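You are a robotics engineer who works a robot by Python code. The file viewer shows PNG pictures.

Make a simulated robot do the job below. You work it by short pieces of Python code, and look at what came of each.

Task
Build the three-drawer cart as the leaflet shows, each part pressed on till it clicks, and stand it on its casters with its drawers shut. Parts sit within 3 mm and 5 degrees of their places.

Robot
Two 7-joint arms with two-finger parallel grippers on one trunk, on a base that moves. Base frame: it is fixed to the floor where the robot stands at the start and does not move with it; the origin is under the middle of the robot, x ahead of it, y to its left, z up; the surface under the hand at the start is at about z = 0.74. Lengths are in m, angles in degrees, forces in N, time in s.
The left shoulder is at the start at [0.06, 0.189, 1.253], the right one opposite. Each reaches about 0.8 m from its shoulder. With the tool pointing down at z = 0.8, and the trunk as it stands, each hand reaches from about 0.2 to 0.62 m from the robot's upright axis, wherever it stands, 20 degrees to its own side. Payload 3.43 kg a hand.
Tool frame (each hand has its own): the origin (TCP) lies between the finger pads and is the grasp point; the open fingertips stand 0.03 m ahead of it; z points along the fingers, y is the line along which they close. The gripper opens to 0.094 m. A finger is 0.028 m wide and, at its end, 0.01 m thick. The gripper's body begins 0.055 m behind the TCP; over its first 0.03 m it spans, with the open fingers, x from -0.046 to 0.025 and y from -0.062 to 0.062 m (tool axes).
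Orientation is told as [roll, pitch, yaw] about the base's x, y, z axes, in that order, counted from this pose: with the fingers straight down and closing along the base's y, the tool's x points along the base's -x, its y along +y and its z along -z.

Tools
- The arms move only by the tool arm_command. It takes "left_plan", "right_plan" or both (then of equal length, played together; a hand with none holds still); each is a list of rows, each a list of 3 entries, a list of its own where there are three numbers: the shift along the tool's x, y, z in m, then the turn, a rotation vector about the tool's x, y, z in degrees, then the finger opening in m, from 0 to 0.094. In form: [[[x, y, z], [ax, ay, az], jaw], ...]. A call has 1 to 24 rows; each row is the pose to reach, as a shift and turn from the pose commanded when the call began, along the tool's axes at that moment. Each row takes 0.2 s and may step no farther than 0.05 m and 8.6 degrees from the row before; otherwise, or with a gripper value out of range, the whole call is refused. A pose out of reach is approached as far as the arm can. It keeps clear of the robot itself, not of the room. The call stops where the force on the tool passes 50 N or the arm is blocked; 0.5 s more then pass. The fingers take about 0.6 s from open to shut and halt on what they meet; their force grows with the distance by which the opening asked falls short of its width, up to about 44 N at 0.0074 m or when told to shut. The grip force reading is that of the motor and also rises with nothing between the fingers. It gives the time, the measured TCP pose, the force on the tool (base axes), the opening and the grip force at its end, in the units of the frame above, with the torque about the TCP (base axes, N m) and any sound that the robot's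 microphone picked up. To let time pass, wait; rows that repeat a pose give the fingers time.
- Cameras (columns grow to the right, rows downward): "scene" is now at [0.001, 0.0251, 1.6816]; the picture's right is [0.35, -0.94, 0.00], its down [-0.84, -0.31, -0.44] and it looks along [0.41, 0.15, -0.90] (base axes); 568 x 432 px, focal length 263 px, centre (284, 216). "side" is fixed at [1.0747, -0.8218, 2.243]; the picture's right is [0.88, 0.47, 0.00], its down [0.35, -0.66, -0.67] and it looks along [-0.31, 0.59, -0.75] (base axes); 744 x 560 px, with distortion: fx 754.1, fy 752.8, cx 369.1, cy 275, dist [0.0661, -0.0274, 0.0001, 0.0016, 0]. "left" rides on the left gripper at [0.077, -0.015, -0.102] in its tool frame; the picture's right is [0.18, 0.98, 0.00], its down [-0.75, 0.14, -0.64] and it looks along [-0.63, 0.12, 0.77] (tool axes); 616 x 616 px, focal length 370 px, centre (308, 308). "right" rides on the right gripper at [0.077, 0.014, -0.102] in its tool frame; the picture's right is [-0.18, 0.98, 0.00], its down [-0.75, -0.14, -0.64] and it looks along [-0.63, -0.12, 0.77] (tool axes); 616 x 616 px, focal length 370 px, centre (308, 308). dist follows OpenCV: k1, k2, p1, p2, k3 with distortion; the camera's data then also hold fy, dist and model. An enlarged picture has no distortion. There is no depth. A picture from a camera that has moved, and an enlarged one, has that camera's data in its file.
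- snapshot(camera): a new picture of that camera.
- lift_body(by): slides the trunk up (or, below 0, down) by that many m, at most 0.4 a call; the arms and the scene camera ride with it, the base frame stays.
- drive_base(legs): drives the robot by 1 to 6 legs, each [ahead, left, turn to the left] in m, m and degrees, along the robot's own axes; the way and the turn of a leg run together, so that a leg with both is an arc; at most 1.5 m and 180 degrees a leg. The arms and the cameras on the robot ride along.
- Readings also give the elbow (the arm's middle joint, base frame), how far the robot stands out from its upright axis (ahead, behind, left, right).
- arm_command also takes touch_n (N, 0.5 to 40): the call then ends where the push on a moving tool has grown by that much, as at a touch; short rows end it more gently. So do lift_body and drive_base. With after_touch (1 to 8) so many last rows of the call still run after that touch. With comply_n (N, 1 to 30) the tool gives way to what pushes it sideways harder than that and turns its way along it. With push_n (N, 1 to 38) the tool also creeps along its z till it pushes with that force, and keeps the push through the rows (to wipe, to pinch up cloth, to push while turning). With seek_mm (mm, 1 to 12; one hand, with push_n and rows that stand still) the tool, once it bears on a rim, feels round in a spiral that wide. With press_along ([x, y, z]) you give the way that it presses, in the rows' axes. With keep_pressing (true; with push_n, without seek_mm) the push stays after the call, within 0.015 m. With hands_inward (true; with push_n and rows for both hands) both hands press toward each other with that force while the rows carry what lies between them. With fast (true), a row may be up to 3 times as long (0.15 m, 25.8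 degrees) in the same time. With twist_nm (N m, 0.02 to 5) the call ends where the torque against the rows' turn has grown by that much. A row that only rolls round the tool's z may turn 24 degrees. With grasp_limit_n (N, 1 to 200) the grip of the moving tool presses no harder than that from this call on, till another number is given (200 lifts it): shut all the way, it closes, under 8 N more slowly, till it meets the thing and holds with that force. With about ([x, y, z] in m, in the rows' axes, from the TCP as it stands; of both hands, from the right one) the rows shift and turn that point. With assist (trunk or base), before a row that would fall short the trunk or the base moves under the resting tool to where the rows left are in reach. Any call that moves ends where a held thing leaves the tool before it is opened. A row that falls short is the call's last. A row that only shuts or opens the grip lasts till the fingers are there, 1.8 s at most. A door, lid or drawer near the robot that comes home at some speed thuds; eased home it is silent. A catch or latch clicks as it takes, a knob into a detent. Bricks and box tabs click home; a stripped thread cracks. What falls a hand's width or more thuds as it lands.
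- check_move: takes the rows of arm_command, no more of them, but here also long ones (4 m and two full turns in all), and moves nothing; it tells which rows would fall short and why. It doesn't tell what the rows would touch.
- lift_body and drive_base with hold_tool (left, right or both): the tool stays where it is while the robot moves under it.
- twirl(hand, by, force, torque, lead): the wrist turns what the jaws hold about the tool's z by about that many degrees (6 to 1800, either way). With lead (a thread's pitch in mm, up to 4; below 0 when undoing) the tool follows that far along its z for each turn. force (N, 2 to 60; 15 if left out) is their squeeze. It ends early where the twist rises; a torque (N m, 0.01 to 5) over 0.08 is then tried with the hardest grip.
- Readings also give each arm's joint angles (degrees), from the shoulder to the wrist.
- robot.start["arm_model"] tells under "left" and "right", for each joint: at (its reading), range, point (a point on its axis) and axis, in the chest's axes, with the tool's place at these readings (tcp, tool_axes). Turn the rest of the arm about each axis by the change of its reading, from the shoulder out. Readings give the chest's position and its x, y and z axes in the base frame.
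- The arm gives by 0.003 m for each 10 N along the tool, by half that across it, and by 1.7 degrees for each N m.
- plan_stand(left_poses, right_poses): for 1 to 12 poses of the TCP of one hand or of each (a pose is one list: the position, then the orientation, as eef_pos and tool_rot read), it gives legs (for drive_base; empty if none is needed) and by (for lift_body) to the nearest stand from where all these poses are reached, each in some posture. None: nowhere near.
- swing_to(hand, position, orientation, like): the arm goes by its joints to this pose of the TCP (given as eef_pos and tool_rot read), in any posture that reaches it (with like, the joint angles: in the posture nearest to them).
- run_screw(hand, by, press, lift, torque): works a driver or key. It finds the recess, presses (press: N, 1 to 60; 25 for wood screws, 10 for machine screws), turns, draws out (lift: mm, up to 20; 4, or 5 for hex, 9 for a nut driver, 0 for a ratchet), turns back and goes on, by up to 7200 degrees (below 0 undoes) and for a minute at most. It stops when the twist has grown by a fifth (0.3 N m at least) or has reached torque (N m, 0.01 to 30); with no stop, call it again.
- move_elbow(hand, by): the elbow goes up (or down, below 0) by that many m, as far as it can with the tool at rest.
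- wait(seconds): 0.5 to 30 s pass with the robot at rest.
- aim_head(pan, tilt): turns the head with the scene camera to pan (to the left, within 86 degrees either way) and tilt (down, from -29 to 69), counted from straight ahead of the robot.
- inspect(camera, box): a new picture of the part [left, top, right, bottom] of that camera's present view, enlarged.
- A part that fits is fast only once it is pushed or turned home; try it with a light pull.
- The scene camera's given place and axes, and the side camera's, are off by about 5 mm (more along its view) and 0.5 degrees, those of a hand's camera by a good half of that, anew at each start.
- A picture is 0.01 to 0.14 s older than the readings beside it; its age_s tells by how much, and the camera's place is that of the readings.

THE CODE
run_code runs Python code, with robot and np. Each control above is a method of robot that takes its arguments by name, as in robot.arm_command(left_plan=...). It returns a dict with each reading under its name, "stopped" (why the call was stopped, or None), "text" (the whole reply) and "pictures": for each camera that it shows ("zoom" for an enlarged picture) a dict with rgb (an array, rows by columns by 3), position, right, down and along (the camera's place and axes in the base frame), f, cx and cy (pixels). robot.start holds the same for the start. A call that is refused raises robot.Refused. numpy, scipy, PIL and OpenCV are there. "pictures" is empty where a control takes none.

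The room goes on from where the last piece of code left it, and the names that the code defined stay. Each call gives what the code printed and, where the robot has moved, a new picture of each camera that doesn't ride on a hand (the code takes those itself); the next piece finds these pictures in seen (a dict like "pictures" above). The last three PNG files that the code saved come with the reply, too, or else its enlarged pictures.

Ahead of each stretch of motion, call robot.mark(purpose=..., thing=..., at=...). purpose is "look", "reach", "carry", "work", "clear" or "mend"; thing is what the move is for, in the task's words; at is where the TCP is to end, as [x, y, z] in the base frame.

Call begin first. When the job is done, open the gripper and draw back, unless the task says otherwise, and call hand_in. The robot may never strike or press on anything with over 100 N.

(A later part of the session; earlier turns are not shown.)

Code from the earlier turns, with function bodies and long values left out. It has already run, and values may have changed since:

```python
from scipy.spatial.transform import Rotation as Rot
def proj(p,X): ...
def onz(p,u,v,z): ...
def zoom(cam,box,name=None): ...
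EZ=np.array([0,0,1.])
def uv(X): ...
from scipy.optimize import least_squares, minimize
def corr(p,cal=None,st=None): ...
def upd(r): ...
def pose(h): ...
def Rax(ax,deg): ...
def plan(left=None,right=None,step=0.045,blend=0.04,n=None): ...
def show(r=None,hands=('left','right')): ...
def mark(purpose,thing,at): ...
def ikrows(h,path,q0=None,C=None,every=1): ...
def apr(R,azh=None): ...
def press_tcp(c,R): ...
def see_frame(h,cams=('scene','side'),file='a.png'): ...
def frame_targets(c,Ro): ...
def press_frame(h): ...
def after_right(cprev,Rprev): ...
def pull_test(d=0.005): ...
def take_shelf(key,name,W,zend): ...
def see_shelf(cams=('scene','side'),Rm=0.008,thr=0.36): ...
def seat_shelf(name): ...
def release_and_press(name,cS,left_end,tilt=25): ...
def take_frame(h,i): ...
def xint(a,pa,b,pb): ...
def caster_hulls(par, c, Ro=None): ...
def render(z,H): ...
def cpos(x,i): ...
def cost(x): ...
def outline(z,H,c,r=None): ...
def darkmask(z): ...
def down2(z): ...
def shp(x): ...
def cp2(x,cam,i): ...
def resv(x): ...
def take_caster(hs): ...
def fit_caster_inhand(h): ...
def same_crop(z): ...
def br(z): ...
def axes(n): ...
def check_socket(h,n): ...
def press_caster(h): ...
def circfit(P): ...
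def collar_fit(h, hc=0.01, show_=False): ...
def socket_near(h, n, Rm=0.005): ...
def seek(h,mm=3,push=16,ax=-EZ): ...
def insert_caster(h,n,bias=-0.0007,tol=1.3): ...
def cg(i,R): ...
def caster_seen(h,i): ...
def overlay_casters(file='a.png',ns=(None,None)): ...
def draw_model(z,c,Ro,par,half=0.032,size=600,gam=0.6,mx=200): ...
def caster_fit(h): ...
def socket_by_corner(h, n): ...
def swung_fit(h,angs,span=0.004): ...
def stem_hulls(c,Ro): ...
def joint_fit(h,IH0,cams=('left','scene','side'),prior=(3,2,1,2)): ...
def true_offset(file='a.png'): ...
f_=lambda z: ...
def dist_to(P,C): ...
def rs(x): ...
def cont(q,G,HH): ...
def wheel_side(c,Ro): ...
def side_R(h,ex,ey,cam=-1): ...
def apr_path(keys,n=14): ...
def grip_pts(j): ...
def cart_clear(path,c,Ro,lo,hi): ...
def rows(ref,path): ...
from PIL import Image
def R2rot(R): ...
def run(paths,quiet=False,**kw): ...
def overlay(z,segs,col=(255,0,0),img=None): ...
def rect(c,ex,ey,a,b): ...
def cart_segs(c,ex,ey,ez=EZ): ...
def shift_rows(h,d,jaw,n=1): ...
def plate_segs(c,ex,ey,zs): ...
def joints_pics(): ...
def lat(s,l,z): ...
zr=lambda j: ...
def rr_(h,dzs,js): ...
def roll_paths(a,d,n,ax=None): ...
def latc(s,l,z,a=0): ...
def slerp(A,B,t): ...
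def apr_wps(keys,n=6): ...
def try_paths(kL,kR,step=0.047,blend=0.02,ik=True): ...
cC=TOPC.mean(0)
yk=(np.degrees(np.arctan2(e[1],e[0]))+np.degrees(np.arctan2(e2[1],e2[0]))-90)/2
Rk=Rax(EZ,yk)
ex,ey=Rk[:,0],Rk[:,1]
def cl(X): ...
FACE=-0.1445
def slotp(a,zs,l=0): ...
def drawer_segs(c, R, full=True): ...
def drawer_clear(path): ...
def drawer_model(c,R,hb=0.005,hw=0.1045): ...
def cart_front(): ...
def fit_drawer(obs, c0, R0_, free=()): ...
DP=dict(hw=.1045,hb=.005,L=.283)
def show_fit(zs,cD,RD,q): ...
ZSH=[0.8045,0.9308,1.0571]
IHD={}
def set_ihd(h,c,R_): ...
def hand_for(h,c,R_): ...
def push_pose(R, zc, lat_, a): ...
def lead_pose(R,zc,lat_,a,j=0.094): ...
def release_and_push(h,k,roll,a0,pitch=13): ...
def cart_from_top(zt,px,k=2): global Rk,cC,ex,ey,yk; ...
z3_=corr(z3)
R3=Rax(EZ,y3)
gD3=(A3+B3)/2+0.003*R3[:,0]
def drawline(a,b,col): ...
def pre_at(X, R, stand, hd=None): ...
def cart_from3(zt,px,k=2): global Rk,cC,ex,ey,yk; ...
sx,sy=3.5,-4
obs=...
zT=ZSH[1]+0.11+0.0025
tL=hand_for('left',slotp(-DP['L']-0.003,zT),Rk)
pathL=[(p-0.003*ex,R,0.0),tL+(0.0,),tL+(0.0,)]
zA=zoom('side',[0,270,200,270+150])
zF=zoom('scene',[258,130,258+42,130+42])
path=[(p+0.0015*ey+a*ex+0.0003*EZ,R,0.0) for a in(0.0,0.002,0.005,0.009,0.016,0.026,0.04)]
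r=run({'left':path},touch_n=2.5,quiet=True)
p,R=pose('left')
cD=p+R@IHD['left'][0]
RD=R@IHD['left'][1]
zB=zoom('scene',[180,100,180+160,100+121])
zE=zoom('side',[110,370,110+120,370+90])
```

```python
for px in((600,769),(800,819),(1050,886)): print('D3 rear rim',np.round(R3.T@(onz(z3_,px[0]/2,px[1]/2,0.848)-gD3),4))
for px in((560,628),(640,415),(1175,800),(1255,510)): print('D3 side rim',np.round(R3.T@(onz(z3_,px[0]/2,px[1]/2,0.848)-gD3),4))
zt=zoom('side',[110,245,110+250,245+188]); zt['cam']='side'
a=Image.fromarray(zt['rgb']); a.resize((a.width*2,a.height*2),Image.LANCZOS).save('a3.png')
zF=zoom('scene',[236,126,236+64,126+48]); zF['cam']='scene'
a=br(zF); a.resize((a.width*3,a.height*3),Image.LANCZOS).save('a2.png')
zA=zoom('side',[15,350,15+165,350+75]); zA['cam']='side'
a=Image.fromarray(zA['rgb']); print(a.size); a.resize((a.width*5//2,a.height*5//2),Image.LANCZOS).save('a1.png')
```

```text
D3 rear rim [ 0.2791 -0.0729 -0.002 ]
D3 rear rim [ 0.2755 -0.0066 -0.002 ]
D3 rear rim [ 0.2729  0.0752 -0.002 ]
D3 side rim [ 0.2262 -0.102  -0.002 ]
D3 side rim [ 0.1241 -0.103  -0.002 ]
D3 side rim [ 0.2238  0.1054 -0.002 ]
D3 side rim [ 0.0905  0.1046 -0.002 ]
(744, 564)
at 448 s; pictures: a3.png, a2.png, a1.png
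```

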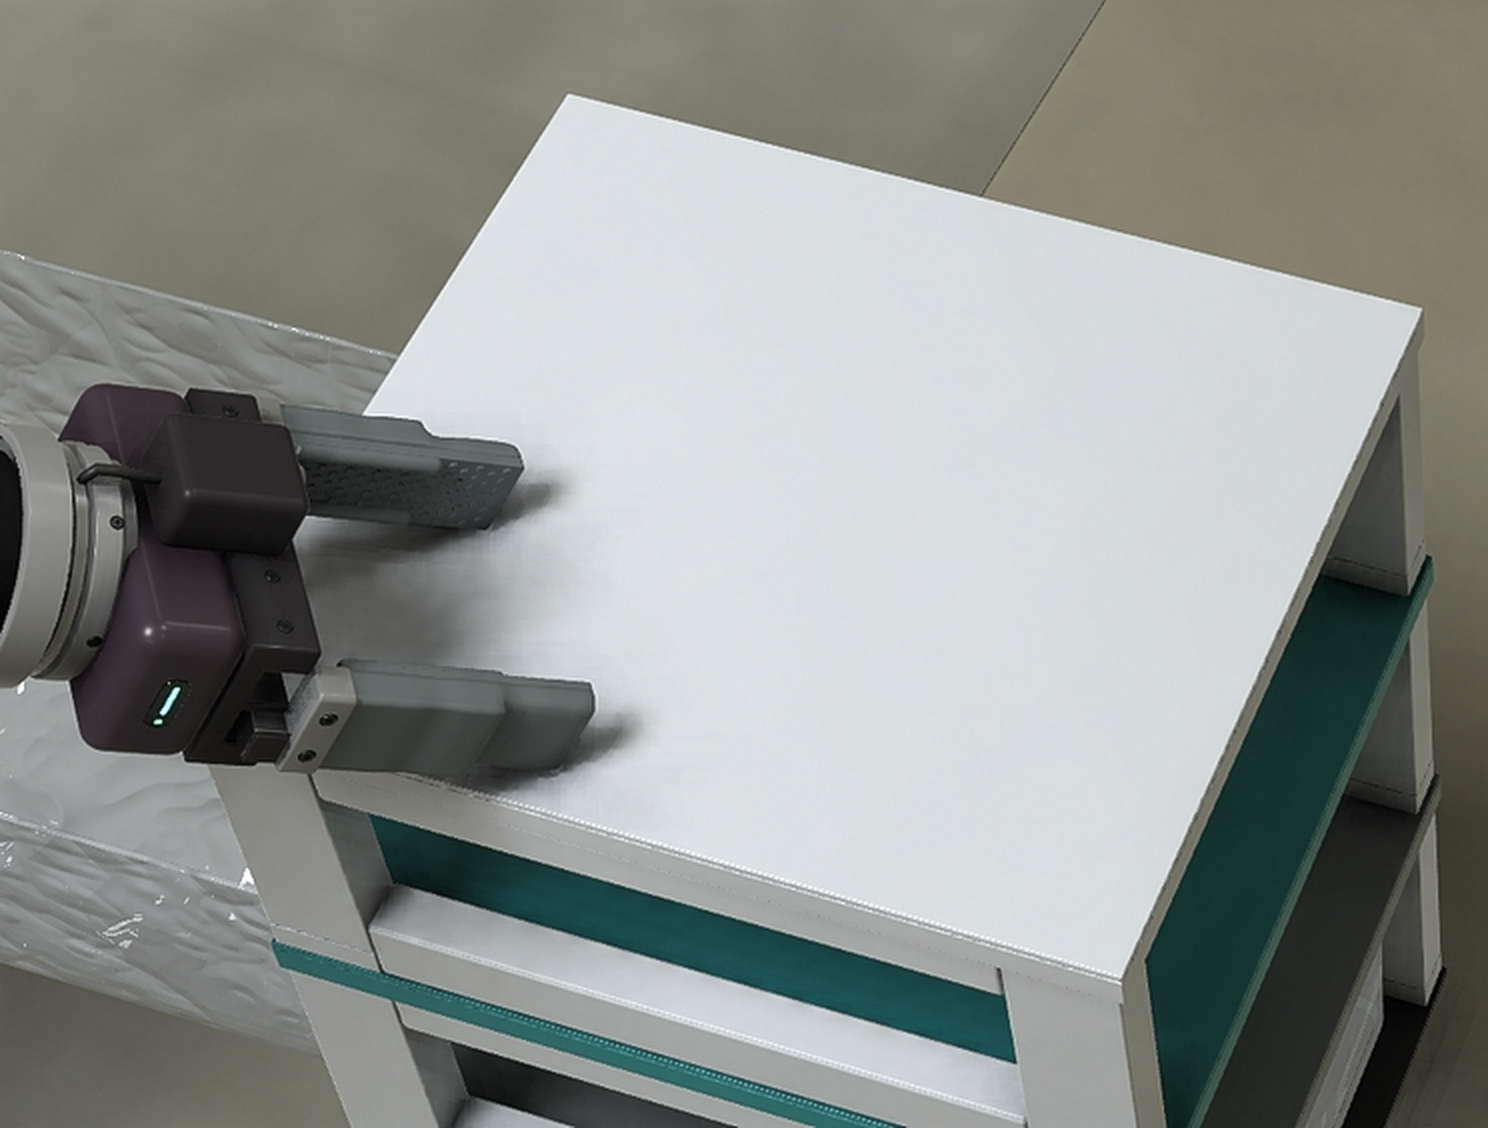

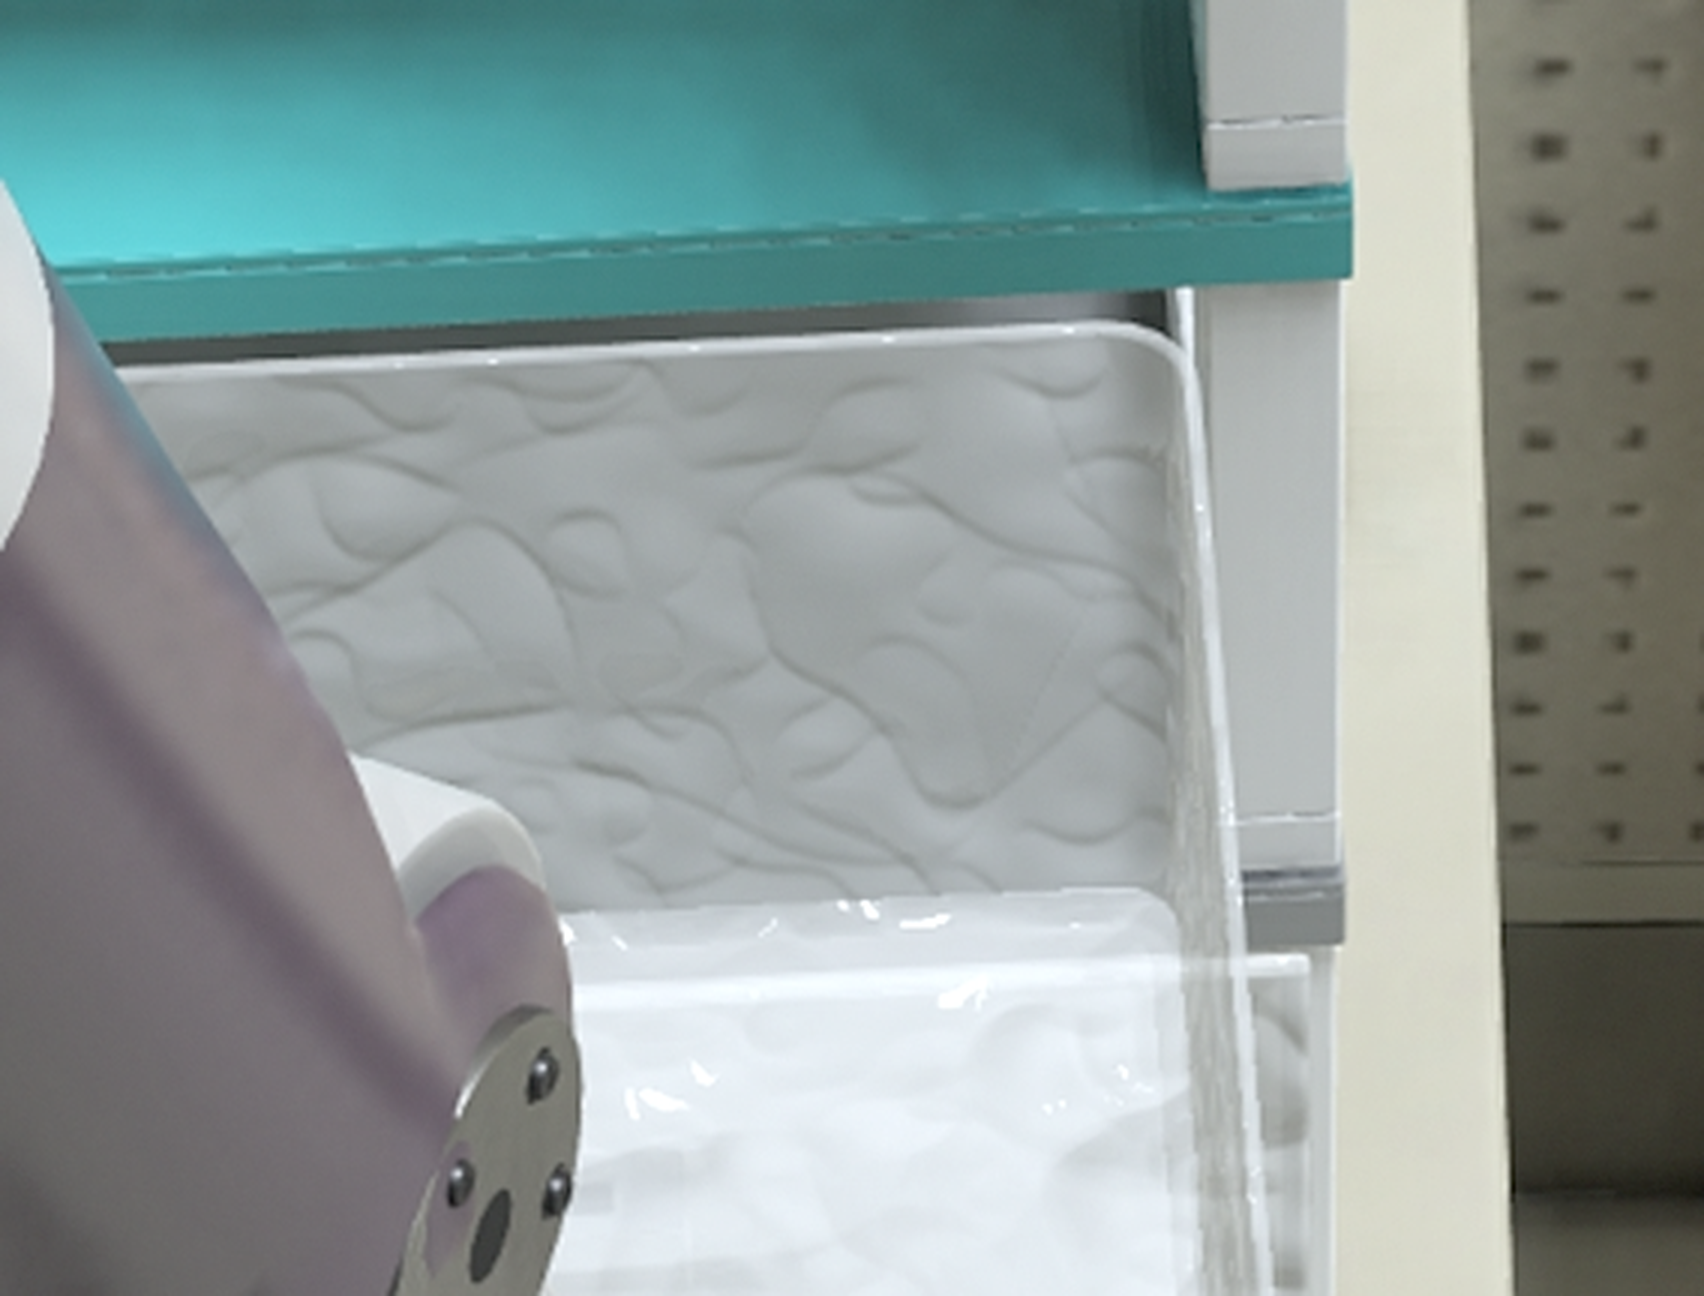

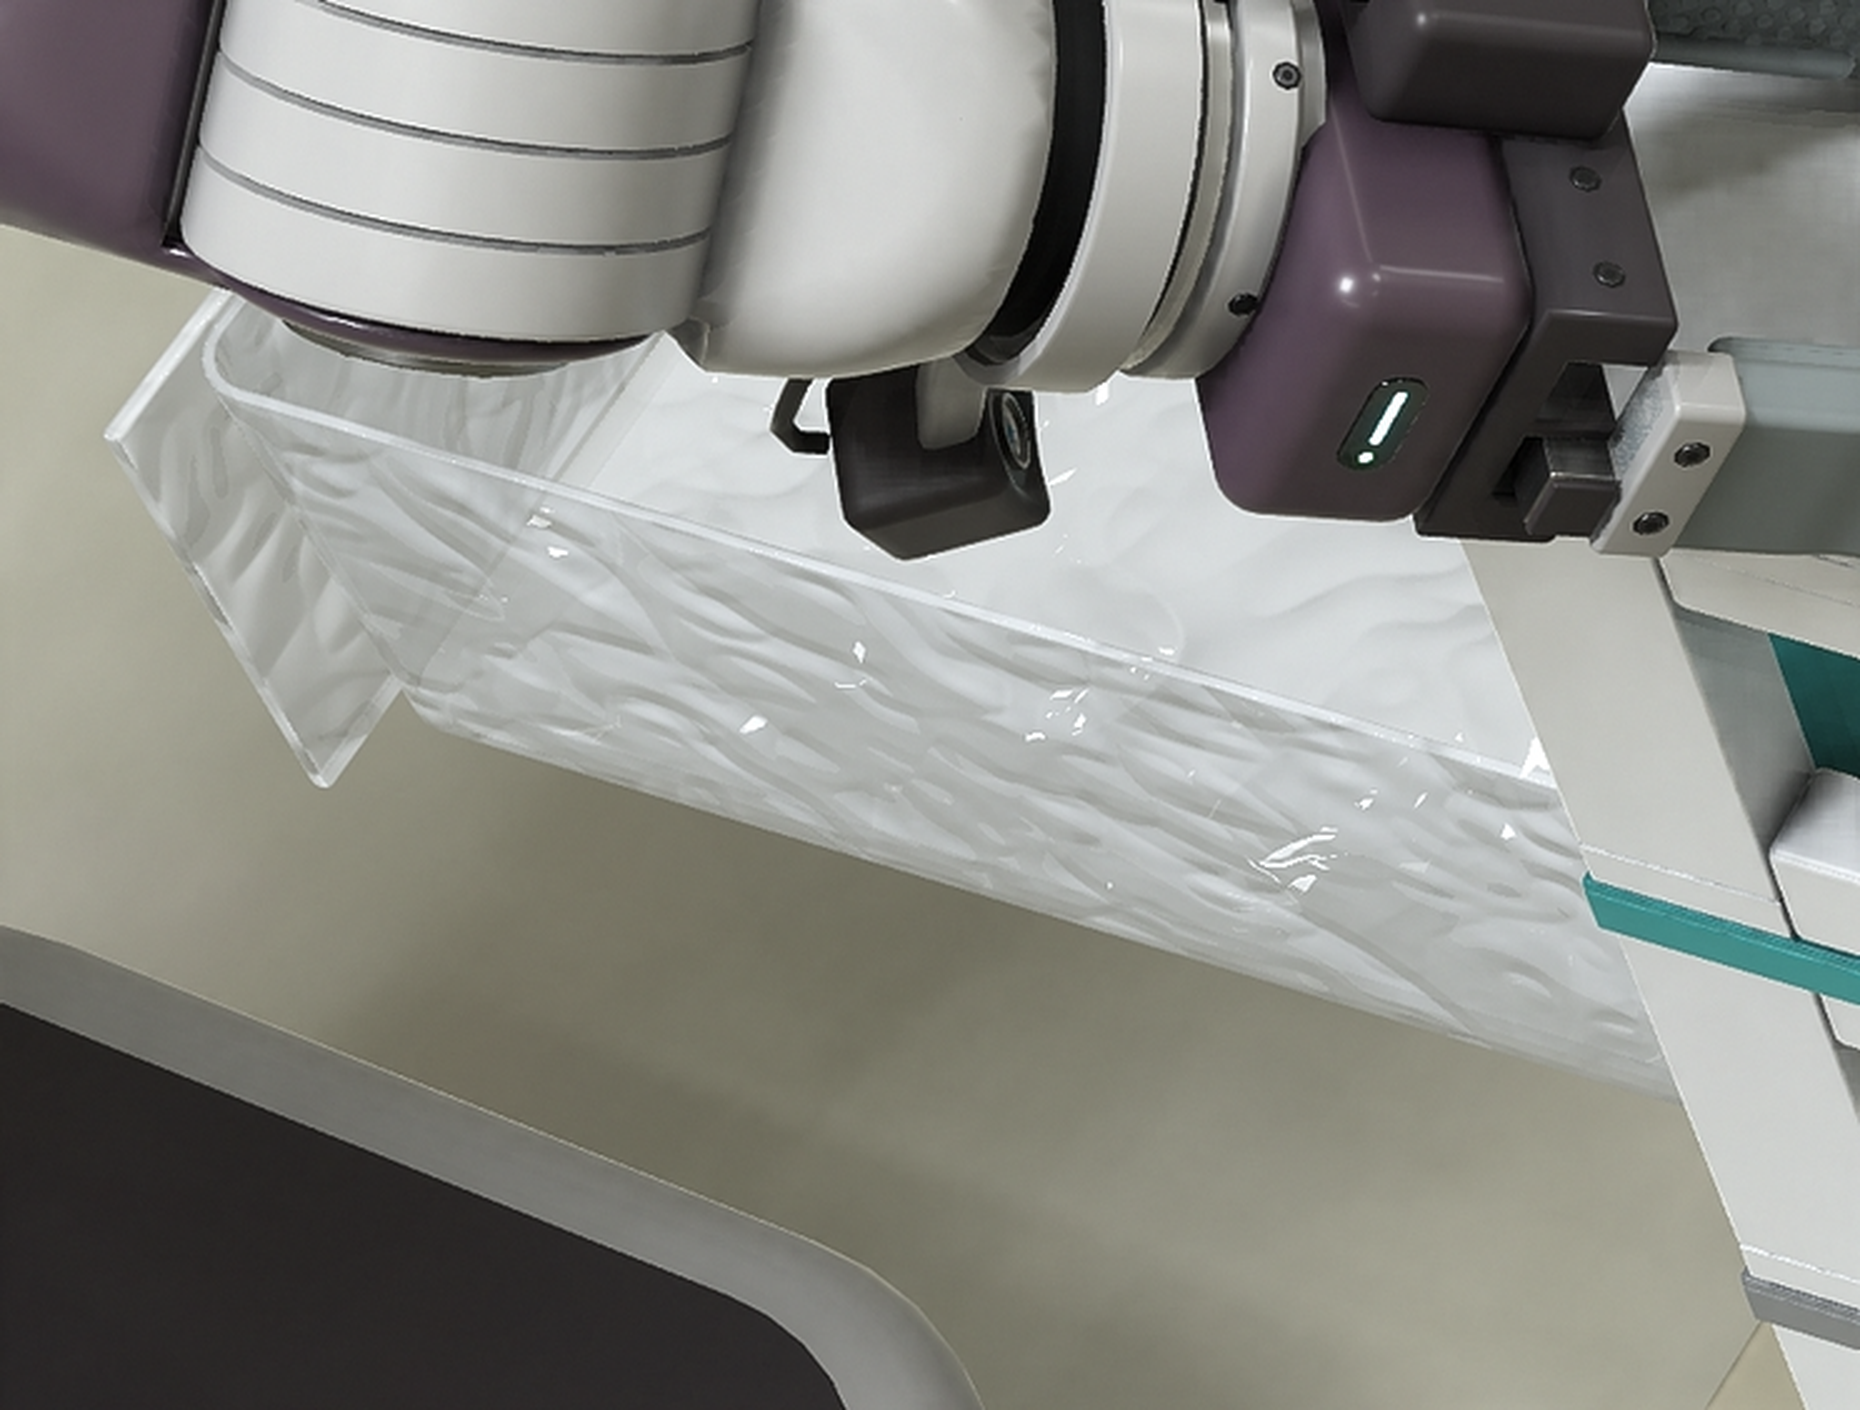

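```python
c_old=cC.copy(); cart_from3(zt,((569,94),(1422,310),(1123,976))); print(Rk.T@(cC-c_old))
zF_=corr(zF); zA_=corr(zA)
for nm,X,px in(('teal bottom',slotp(0,ZSH[2]-.014,-.1245),(1352,276)),('grey bottom',slotp(0,ZSH[1]-.014,-.1245),(1343,943))):
    print(nm,proj(zF_,X)[0]*3-np.array(px))
for nm,X,px in(('teal bottom',slotp(0,ZSH[2]-.014,-.1245),(1602,922)),('grey bottom',slotp(0,ZSH[1]-.014,-.1245),(1758,1316))):
    print(nm,proj(zA_,X)[0]*2.5-np.array(px))
# sub-pixel wall edge in the side picture
g=zA['rgb'].astype(float).mean(2)
def edge_y(g,x,y0,w=4,sign=-1):
    col=g[:,int(x)-3:int(x)+4]; ys=np.arange(int(y0)-w,int(y0)+w+1)
    return None
from scipy import ndimage as ndi
def prof_line(g,A,B,offs):
    A,B=np.array(A,float),np.array(B,float); d=(B-A)/np.linalg.norm(B-A); n=np.array([-d[1],d[0]]); t=np.linspace(0,1,80)[:,None]
    return np.array([ndi.map_coordinates(g,((A+t*(B-A)+o*n)-0.5)[:,::-1].T,order=1).mean() for o in offs]),n
offs=np.arange(-5,5.01,0.25); wR=[]
for A,B in(((270,419),(520,489)),((800,567),(1050,637)),((1250,694),(1500,765))):
    pr_,n=prof_line(g,np.array(A)/2.5,np.array(B)/2.5,offs); dg=np.gradient(pr_); o=offs[np.argmin(dg)]; M=(np.array(A)+np.array(B))/2+o*n*2.5; wR.append(tuple(M)); print(o,M,round(dg.min(),1))
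sx,sy=4,-3
obs=[(zA,2.5,'TR',(103,435)),(zA,2.5,'BR',(317,784))]+[(zA,2.5,'wR',w) for w in wR]+[(zF,3,n,(x+sx,y+sy)) for n,(x,y) in
 (('wR',(1199,400)),('wR',(1235,800)),('wR',(1273,1280)),('rear',(150,365)),('rear',(600,342)),('rear',(1050,320)))]+[(zB,2,n,(x+2,y-1)) for n,(x,y) in(('TL',(203,795)),('TR',(790,761)),('wL',(243,760)),('wL',(264,490)))]
for use in(obs,[o for o in obs if o[2]!='rear']):
    cD,RD,q_=fit_drawer(use,cD,RD); print('rear gap to face',FACE-cl(cD+RD@np.array([DP['L'],0,-.002]))[0], 'shelf',ZSH[1])
```

```text
cart [ 0.4742 -0.2589  0.    ] 9.83 0.2884192430746231 0.2475272511664767
[0.0098 0.0001 0.    ]
teal bottom [ 2.4949 -0.7319]
grey bottom [ 5.2165 -3.0655]
teal bottom [0.0322 9.5903]
grey bottom [0.05   8.1852]
-3.0 [397.0222 446.7778] -4.7
0.5 [924.663  603.2037] -6.4
2.5 [1373.2925  735.5122] -5.9
res [ 0.  -0.6 -0.1  0.9 -0.3 -0.2 -0.3 -0.   0.1 -0.3 -0.1  0.  -0.   0.   0.1  0.2 -0.1  1.1  1.7]
front [-0.4268  0.0006  1.0461] roll,pitch(+=rear down),yaw [ 0.12 -0.07  0.07] {'hw': 0.1047, 'hb': 0.002, 'L': 0.2764}
rear bottom [-0.1503  0.0012  0.9364]
rear gap to face 0.005900000000000016 shelf 0.9308
res [ 0.  -0.6 -0.   0.9 -0.3 -0.2 -0.2 -0.1  0.1 -0.3  0.   0.1  0.2 -0.1  1.1  1.7]
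front [-0.4268  0.0006  1.0461] roll,pitch(+=rear down),yaw [ 0.12 -0.11  0.06] {'hw': 0.1047, 'hb': 0.002, 'L': 0.2764}
rear bottom [-0.1502  0.0011  0.9366]
rear gap to face 0.005900000000000016 shelf 0.9308
at 448 s; pictures: none, as the robot has not moved
```

```python
mark('mend','drawer',pose('left')[0]+0.016*ex)
r=upd(robot.arm_command(right_plan=shift_rows('right',-0.008*EZ,0.08,3))); show(r,['right'])
set_ihd('left',cD,RD)
def sweep_path(h,cD,RD,steps,dl=0.0):
    out=[]
    for da,dzf,dzr in steps:
        pit=np.degrees((dzf-dzr)/1000/DP['L'])
        out.append(hand_for(h,cD+da/1000*ex+dzf/1000*EZ+dl*ey,Rax(ey,pit)@RD)+(0.0,))
    return out
steps=[(3,0,0),(5.4,-.3,-.6),(6.2,-.9,-1.6),(7,-1.5,-2.6),(7.8,-2.1,-3.6),(8.6,-2.7,-4.5),(9.4,-3.2,-5.2),(10.5,-3.4,-5.6),(12.5,-3.4,-5.6),(15,-3.4,-5.2)]
r=run({'left':sweep_path('left',cD,RD,steps,-0.0005)},touch_n=4,quiet=True); show(r)
zF=zoom('scene',[236,126,236+64,126+48]); zF['cam']='scene'
a=br(zF); a.resize((a.width*2,a.height*2),Image.LANCZOS).save('a2.png')
zE=zoom('side',[110,370,110+120,370+90]); zE['cam']='side'
p,R=pose('left'); cD=p+R@IHD['left'][0]; RD=R@IHD['left'][1]; print(cl(cD),np.round(np.degrees(Rot.from_matrix(Rk.T@RD).as_rotvec()),2))
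show_fit([('a1',zE,1)],cD,RD,DP)
```

```text
R uv [ 0.4024 -0.3474  1.2108] rot [  0.  -56.9  49.5] F [-0.2, -0.5, 12.3] T [0.27, -0.08, 0.0] w 0.0804 g 0.0 q [-11.  70.   4.  25.  46.  39. -59.]
  t 448.5 stopped: None | right joints allow a turn about the tool's z of: [230.0, -120.0] | stops so far: 1, the hardest at 54 N
L uv [ 0.0608 -0.2808  1.0413] rot [  4.9   0.2 -80.2] F [-0.3, 0.0, -1.4] T [-0.05, 0.26, -0.02] w 0.0105 g 44.0 q [-15.  24.  28. 105.  -6.  19. -66.]
R uv [ 0.4035 -0.3473  1.2103] rot [ -0.1 -57.   49.4] F [0.3, -0.1, 12.9] T [0.22, -0.08, -0.01] w 0.0804 g 0.1 q [-11.  70.   4.  25.  46.  39. -59.]
  t 450.8 stopped: None | left joints allow a turn about the tool's z of: [100.0, -240.0] | stops so far: 1, the hardest at 54 N
[-0.412   0.0002  1.0429] [ 0.12 -0.01  0.06]
at 451 s; pictures: scene, side, a2.png, a1.png
```

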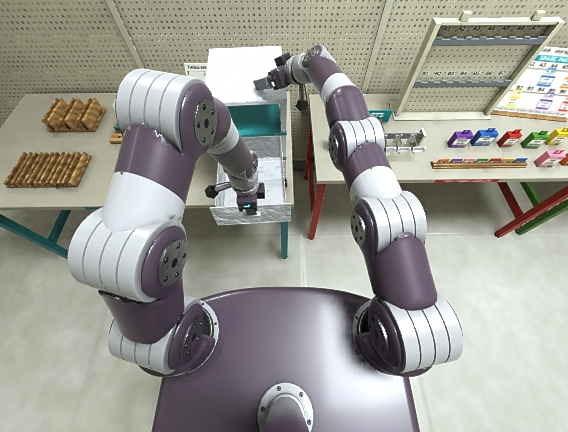

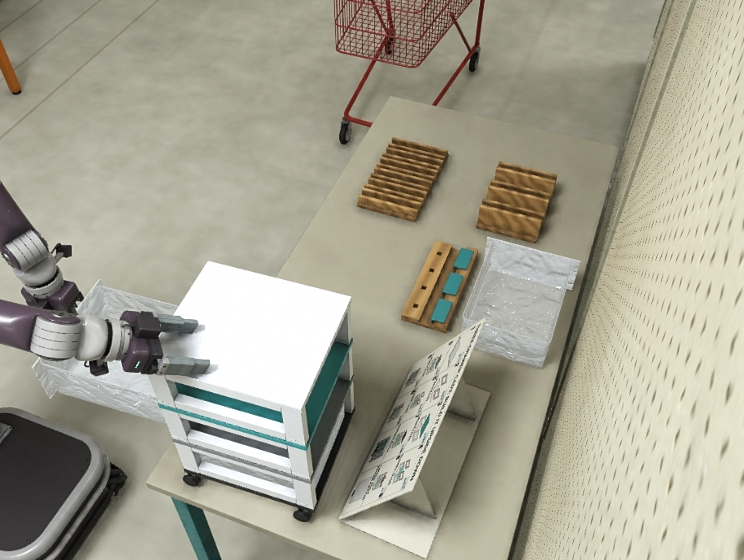

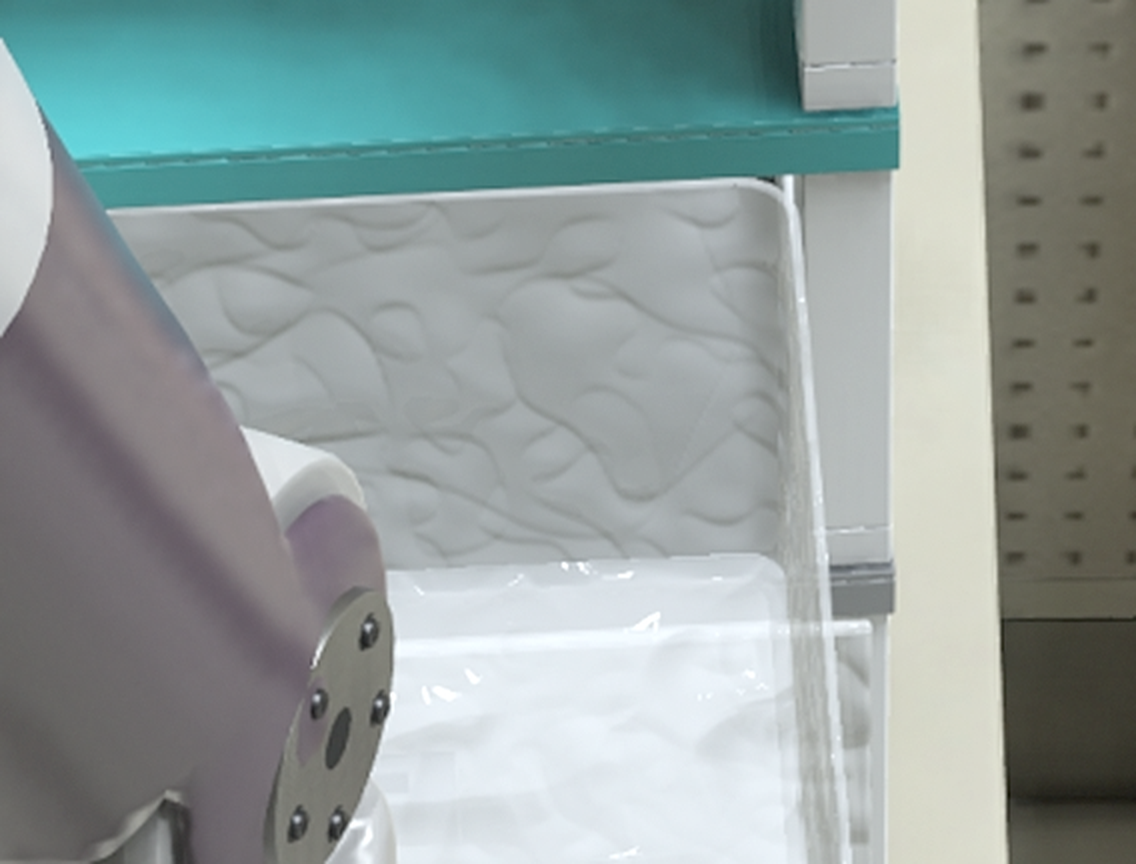

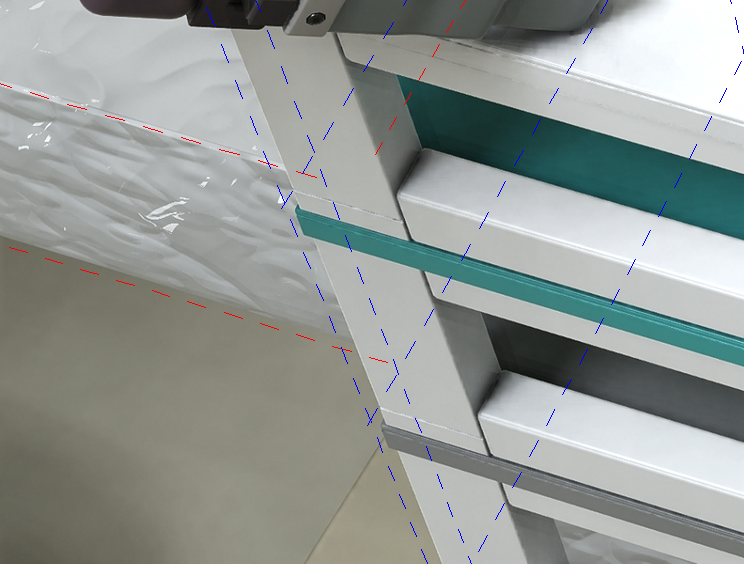

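```python
p,R=pose('left')
mark('work','drawer',p+0.185*ex)
r=run({'left':[(p+a*ex,R,0.0) for a in(0.002,0.004,0.007,0.011,0.017,0.025)]},touch_n=3.5,quiet=True); show(r)
zF=zoom('scene',[236,126,236+64,126+48]); zF['cam']='scene'
a=br(zF); a.resize((a.width*2,a.height*2),Image.LANCZOS).save('a2.png')
zE=zoom('side',[110,370,110+120,370+90]); zE['cam']='side'
p,R=pose('left'); cD=p+R@IHD['left'][0]; RD=R@IHD['left'][1]; print(cl(cD),np.round(np.degrees(Rot.from_matrix(Rk.T@RD).as_rotvec()),2))
show_fit([('a1',zE,1)],cD,RD,DP)
```

```text
L uv [ 0.0875 -0.2803  1.0408] rot [  4.9   0.2 -80.2] F [0.0, 0.0, -2.6] T [-0.09, 0.3, 0.02] w 0.0105 g 44.2 q [-14.  27.  26. 100.  -5.  22. -68.]
R uv [ 0.4034 -0.3473  1.2103] rot [ -0.1 -57.   49.4] F [0.3, -0.5, 12.1] T [0.22, -0.07, 0.0] w 0.0804 g 0.0 q [-11.  70.   4.  25.  46.  39. -59.]
  t 453.3 stopped: None | left joints allow a turn about the tool's z of: [100.0, -240.0] | stops so far: 1, the hardest at 54 N
[-0.3854 -0.0008  1.0424] [ 0.12 -0.01  0.06]
at 453 s; pictures: scene, side, a2.png, a1.png
```

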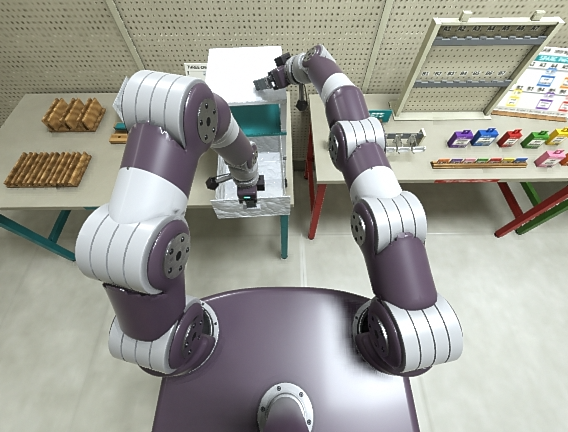

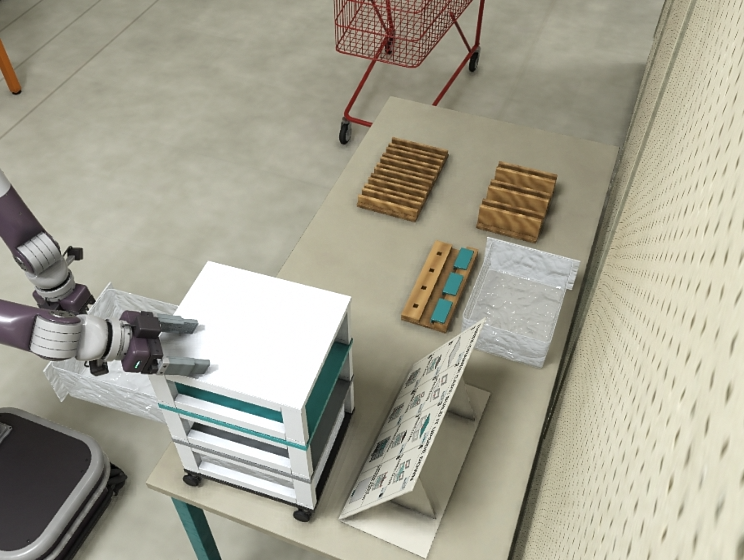

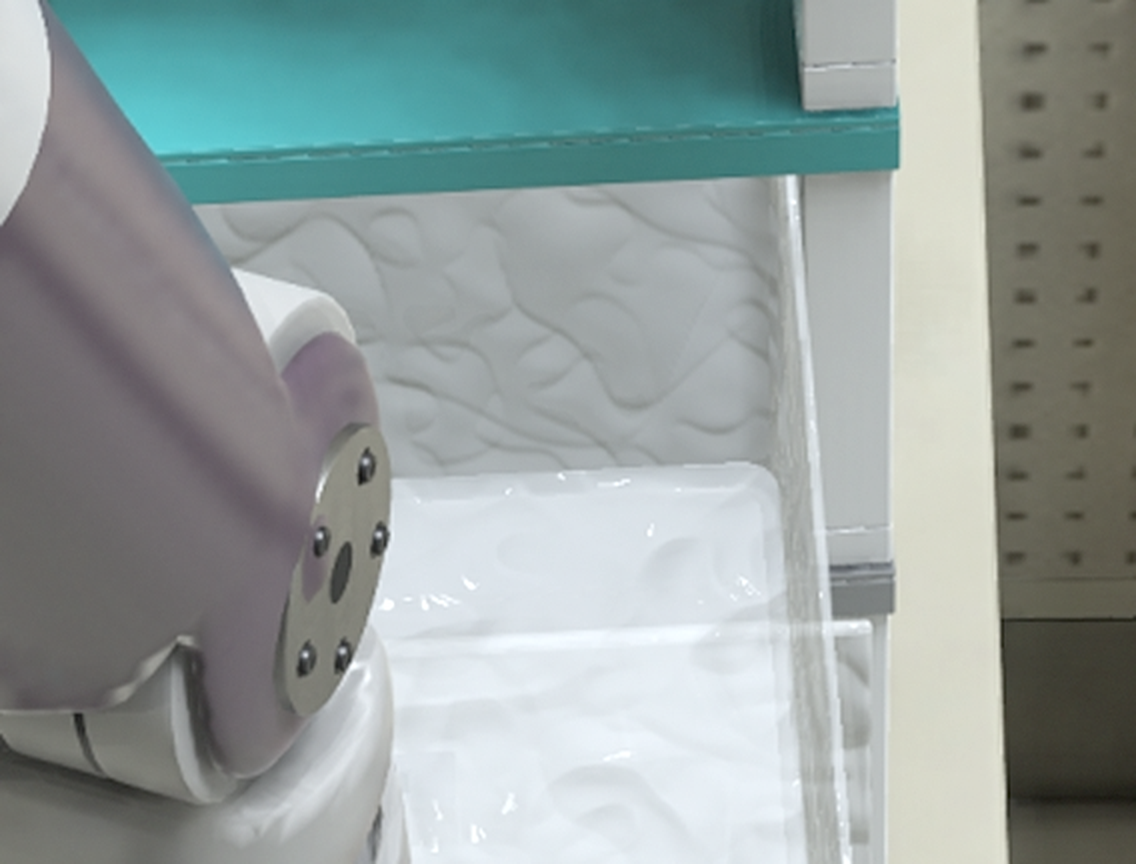

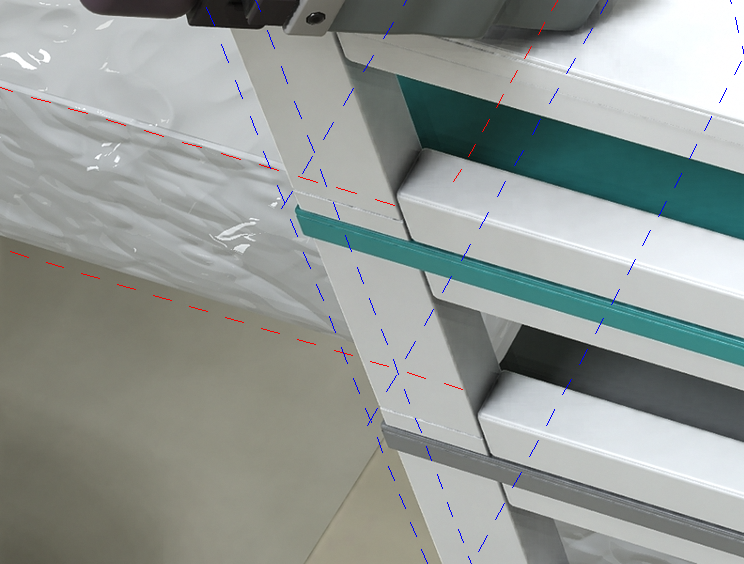

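```python
def cart_auto(show_=False):
    global cC,yk,Rk,ex,ey
    z=zoom('side',[120,245,120+250,245+188]); z['cam']='side'; zc=corr(z); g=z['rgb'].astype(float).mean(2)
    HA,HB=.1443,.1244
    P=lambda a,l:cC+a*ex+l*ey+1.184*EZ
    edges=[('l',HB,[(a,a+.04) for a in(-.13,-.07,-.01,.05,.09)],1),('a',HA,[(l,l+.04) for l in(-.11,-.06,0,.06)],1),('a',-HA,[(l,l+.02) for l in(.05,.075,.095)],-1)]
    obs=[]; offs=np.arange(-22,22.01,.25)
    for kind,val,spans,sg in edges:
        for s0,s1 in spans:
            A,B=(P(s0,val),P(s1,val)) if kind=='l' else (P(val,s0),P(val,s1)); a,b=proj(zc,[A,B])
            pr_,n=prof_line(g,a,b,offs); out=np.sign(n@((a+b)/2-proj(zc,P(0,0))[0])); dg=np.gradient(pr_)*out
            k=np.argmin(dg); 
            if dg[k]<-3: M=(a+b)/2+offs[k]*n; obs.append((kind,val,onz(zc,M[0],M[1],1.184)))
    def res(x):
        R=Rax(EZ,yk+x[2]); c=cC+np.r_[x[:2],0]; return np.array([((R.T@(X-c))[1 if k=='l' else 0]-v)*1000 for k,v,X in obs])
    s=least_squares(res,np.zeros(3),loss='soft_l1',f_scale=.3,x_scale=[1e-3,1e-3,.1])
    d=Rk.T@np.r_[s.x[:2],0]; cC=cC+np.r_[s.x[:2],0]; yk+=s.x[2]; Rk=Rax(EZ,yk); ex,ey=Rk[:,0],Rk[:,1]
    print('cart',uv(cC)[:2],round(yk,2),'moved',np.round(d[:2]*1000,1),'res',np.round(s.fun,1))
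cart_auto(); cart_auto()
p,R=pose('left'); cD=p+R@IHD['left'][0]; a_now=cl(cD)[0]-FACE; print(a_now,cl(cD))
PP=plan([(p+(-0.09-a_now)*ex,R,0.0)],None,step=0.017)
r=robot.check_move(left_plan=rows(pose('left'),PP['left'])); print(len(PP['left']),r['text']); ikrows('left',PP['left'],every=5)
if r['text'].startswith('every row'):
    r=run(PP,quiet=True); show(r)
    cart_auto()
    p,R=pose('left'); print(cl(p)-[FACE,0,0],apr(R))
    path,pe,Rp=release_and_push('left',1,90,cl(p)[0]-FACE-0.003)
    for w in path:
        G=(w[0]+grip_pts(w[2])@w[1].T-cC)@Rk; print(np.round(cl(w[0])-[FACE,0,0],3),round(w[2],3),'gap',round(FACE-G[:,0].max(),3))
    ikrows('left',path,every=3)
    r=robot.check_move(left_plan=rows(pose('left'),path)); print(len(path),r['text'])
```

```text
cart [ 0.4782 -0.2587] 9.93 moved [ 4.  -0.1] res [ 0.1 -0.   0.1 -0.  -0.1  0.   0.1  0.1  0.2 -0.2 -0.1 -0.1]
cart [ 0.4781 -0.2587] 9.95 moved [-0. -0.] res [ 0.   0.  -0.  -0.  -0.  -0.   0.   0.2  0.2 -0.1 -0.1 -0.1]
-0.2448 [-0.3893  0.0001  1.0424]
11 every row is in reach
0 [-13.  29.  26.  98.  -4.  23. -70.] 0.0
5 [-10.  42.  18.  80.  -2.  35. -74.] 0.0
10 [ -8.  56.  10.  62.  -2.  47. -77.] 0.0
L uv [ 0.2398 -0.2702  1.0406] rot [  4.9   0.2 -80.2] F [0.3, 0.5, -2.7] T [-0.1, 0.26, 0.04] w 0.0105 g 43.8 q [ -8.  55.  11.  63.  -2.  46. -77.]
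R uv [ 0.403  -0.3472  1.2103] rot [ -0.1 -57.   49.4] F [0.4, 0.4, 13.5] T [0.23, -0.09, 0.0] w 0.0804 g 0.0 q [-11.  69.   5.  26.  47.  38. -59.]
  t 455.8 stopped: None | left joints allow a turn about the tool's z of: [90.0, -240.0] | stops so far: 1, the hardest at 54 N
cart [ 0.4781 -0.2587] 9.95 moved [-0. -0.] res [ 0.   0.  -0.  -0.  -0.  -0.  -0.   0.2  0.2 -0.2 -0.2  0. ]
[-0.0941  0.0026  1.0406] (np.float64(12.1316064027097), np.float64(4.904069986669053), np.float64(92.34016374094905))
[-0.094  0.003  1.041] 0.035 gap 0.037
[-0.094  0.003  1.047] 0.039 gap 0.037
[-0.095  0.003  1.064] 0.049 gap 0.038
[-0.1    0.002  1.08 ] 0.06 gap 0.043
[-0.116  0.002  1.083] 0.068 gap 0.061
[-0.136  0.001  1.083] 0.076 gap 0.082
[-0.155  0.001  1.084] 0.084 gap 0.097
[-0.172  0.     1.082] 0.093 gap 0.11
[-0.177  0.     1.069] 0.094 gap 0.114
[-0.177  0.     1.05 ] 0.094 gap 0.114
[-0.168  0.     1.04 ] 0.094 gap 0.105
[-0.149 -0.     1.039] 0.094 gap 0.086
[-0.13  -0.     1.039] 0.094 gap 0.067
[-0.111 -0.     1.039] 0.094 gap 0.048
[-0.092 -0.     1.039] 0.094 gap 0.028
[-0.079 -0.     1.039] 0.094 gap 0.015
[-0.074 -0.     1.039] 0.094 gap 0.011
0 [ -8.  55.  11.  63.  -2.  47. -77.] 0.0
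3 [ -8.  49.  10.  66.  -2.  49. -77.] 0.0
6 [-11.  34.  19.  85.  -5.  32. -71.] 0.0
9 [-12.  32.  24.  91. -10.  21. -66.] 0.0
12 [-10.  42.  19.  80.  -7.  27. -70.] 0.0
15 [ -9.  52.  13.  66.  -5.  36. -74.] 0.0
16 [ -9.  53.  13.  65.  -5.  36. -74.] 0.0
17 every row is in reach
at 456 s; pictures: scene, side, 1271_zoom.png, 1272_zoom.png, 1275_zoom.png
```

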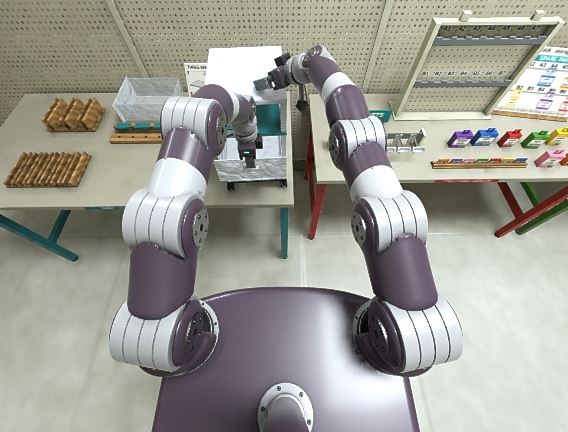

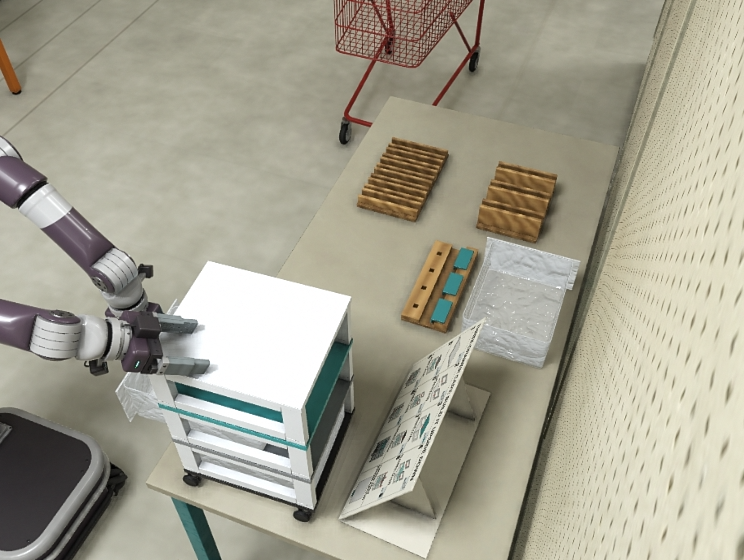

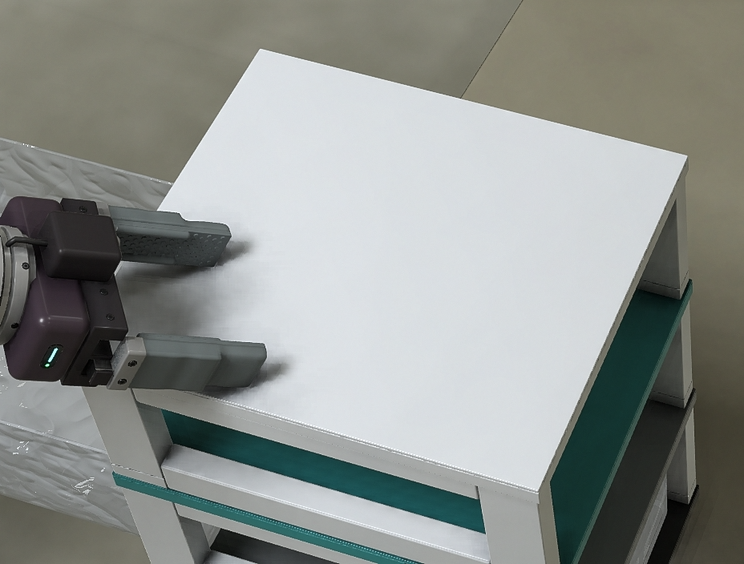

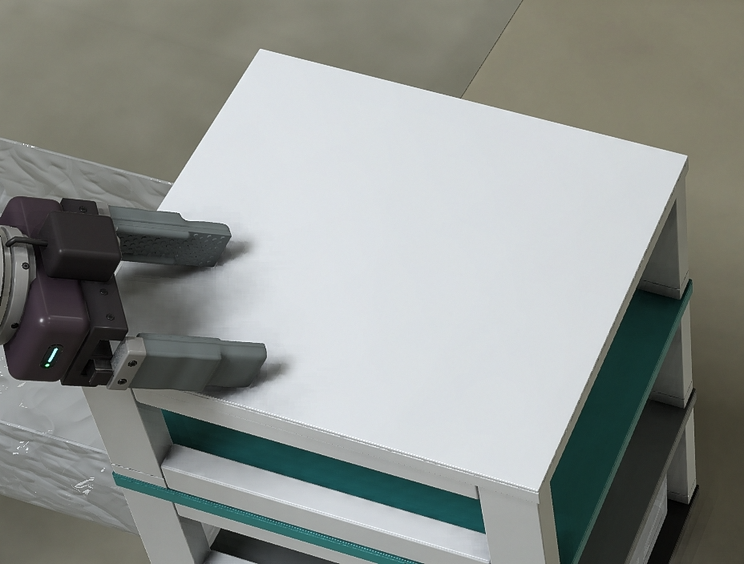

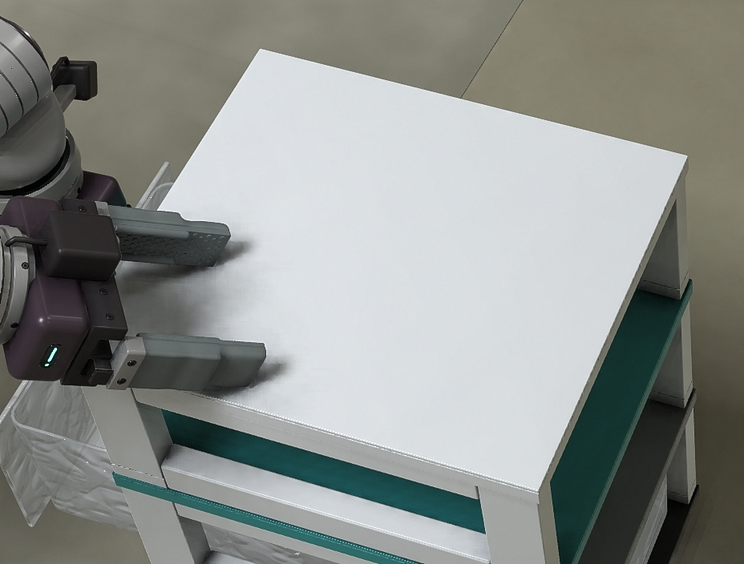

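```python
mark('work','drawer',pe)
r=run({'left':path})
def tip_a(h):
    p,R=pose(h); return cl(p-(lead_pose(R,0,0,0)-slotp(0,0,0)))[0]-FACE
if not r.get('bad'):
    d=-0.0015-tip_a('left'); print(d)
    r=upd(robot.arm_command(left_plan=shift_rows('left',d*ex,0.094,6),touch_n=3.5)); show(r); print('tip a',tip_a('left'))
cart_auto()
zE=zoom('side',[130,370,130+100,370+75]); zE['cam']='side'
zF=zoom('scene',[215,120,215+90,120+68]); zF['cam']='scene'
show_fit([('a1',zE,1),('a2',zF,2)],slotp(0.003,ZSH[1]+.11),Rk,DP)
```

```text
L uv [ 0.2609 -0.2719  1.0396] rot [ 13.   -0.1 -80.3] F [-0.3, -0.2, -0.1] T [0.0, -0.02, -0.02] w 0.0924 g 0.0 q [ -9.  54.  13.  64.  -5.  37. -74.]
  t 459.8 stopped: None | left joints allow a turn about the tool's z of: [90.0, -240.0] | stops so far: 1, the hardest at 54 N
0.009300000000000004
L uv [ 0.2705 -0.2715  1.0386] rot [ 13.   -0.1 -80.3] F [-1.9, -1.0, 0.6] T [-0.04, 0.03, -0.06] w 0.0923 g 0.0 q [ -9.  56.  12.  61.  -4.  39. -75.]
R uv [ 0.4024 -0.348   1.2101] rot [ -0.1 -57.   49.4] F [1.3, -0.5, 12.6] T [0.25, -0.08, 0.0] w 0.0804 g 0.1 q [-11.  69.   5.  26.  47.  38. -59.]
  t 461.4 stopped: None | left joints allow a turn about the tool's z of: [90.0, -240.0] | stops so far: 1, the hardest at 54 N
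tip a -0.0012000000000000066
cart [ 0.4788 -0.2587] 9.95 moved [0.7 0. ] res [ 0.2 -0.  -0.  -0.  -0.   0.   0.1  0.1  0.3 -0.1 -0.1 -0.1]
at 462 s; pictures: scene, side, a1.png, a2.png
```

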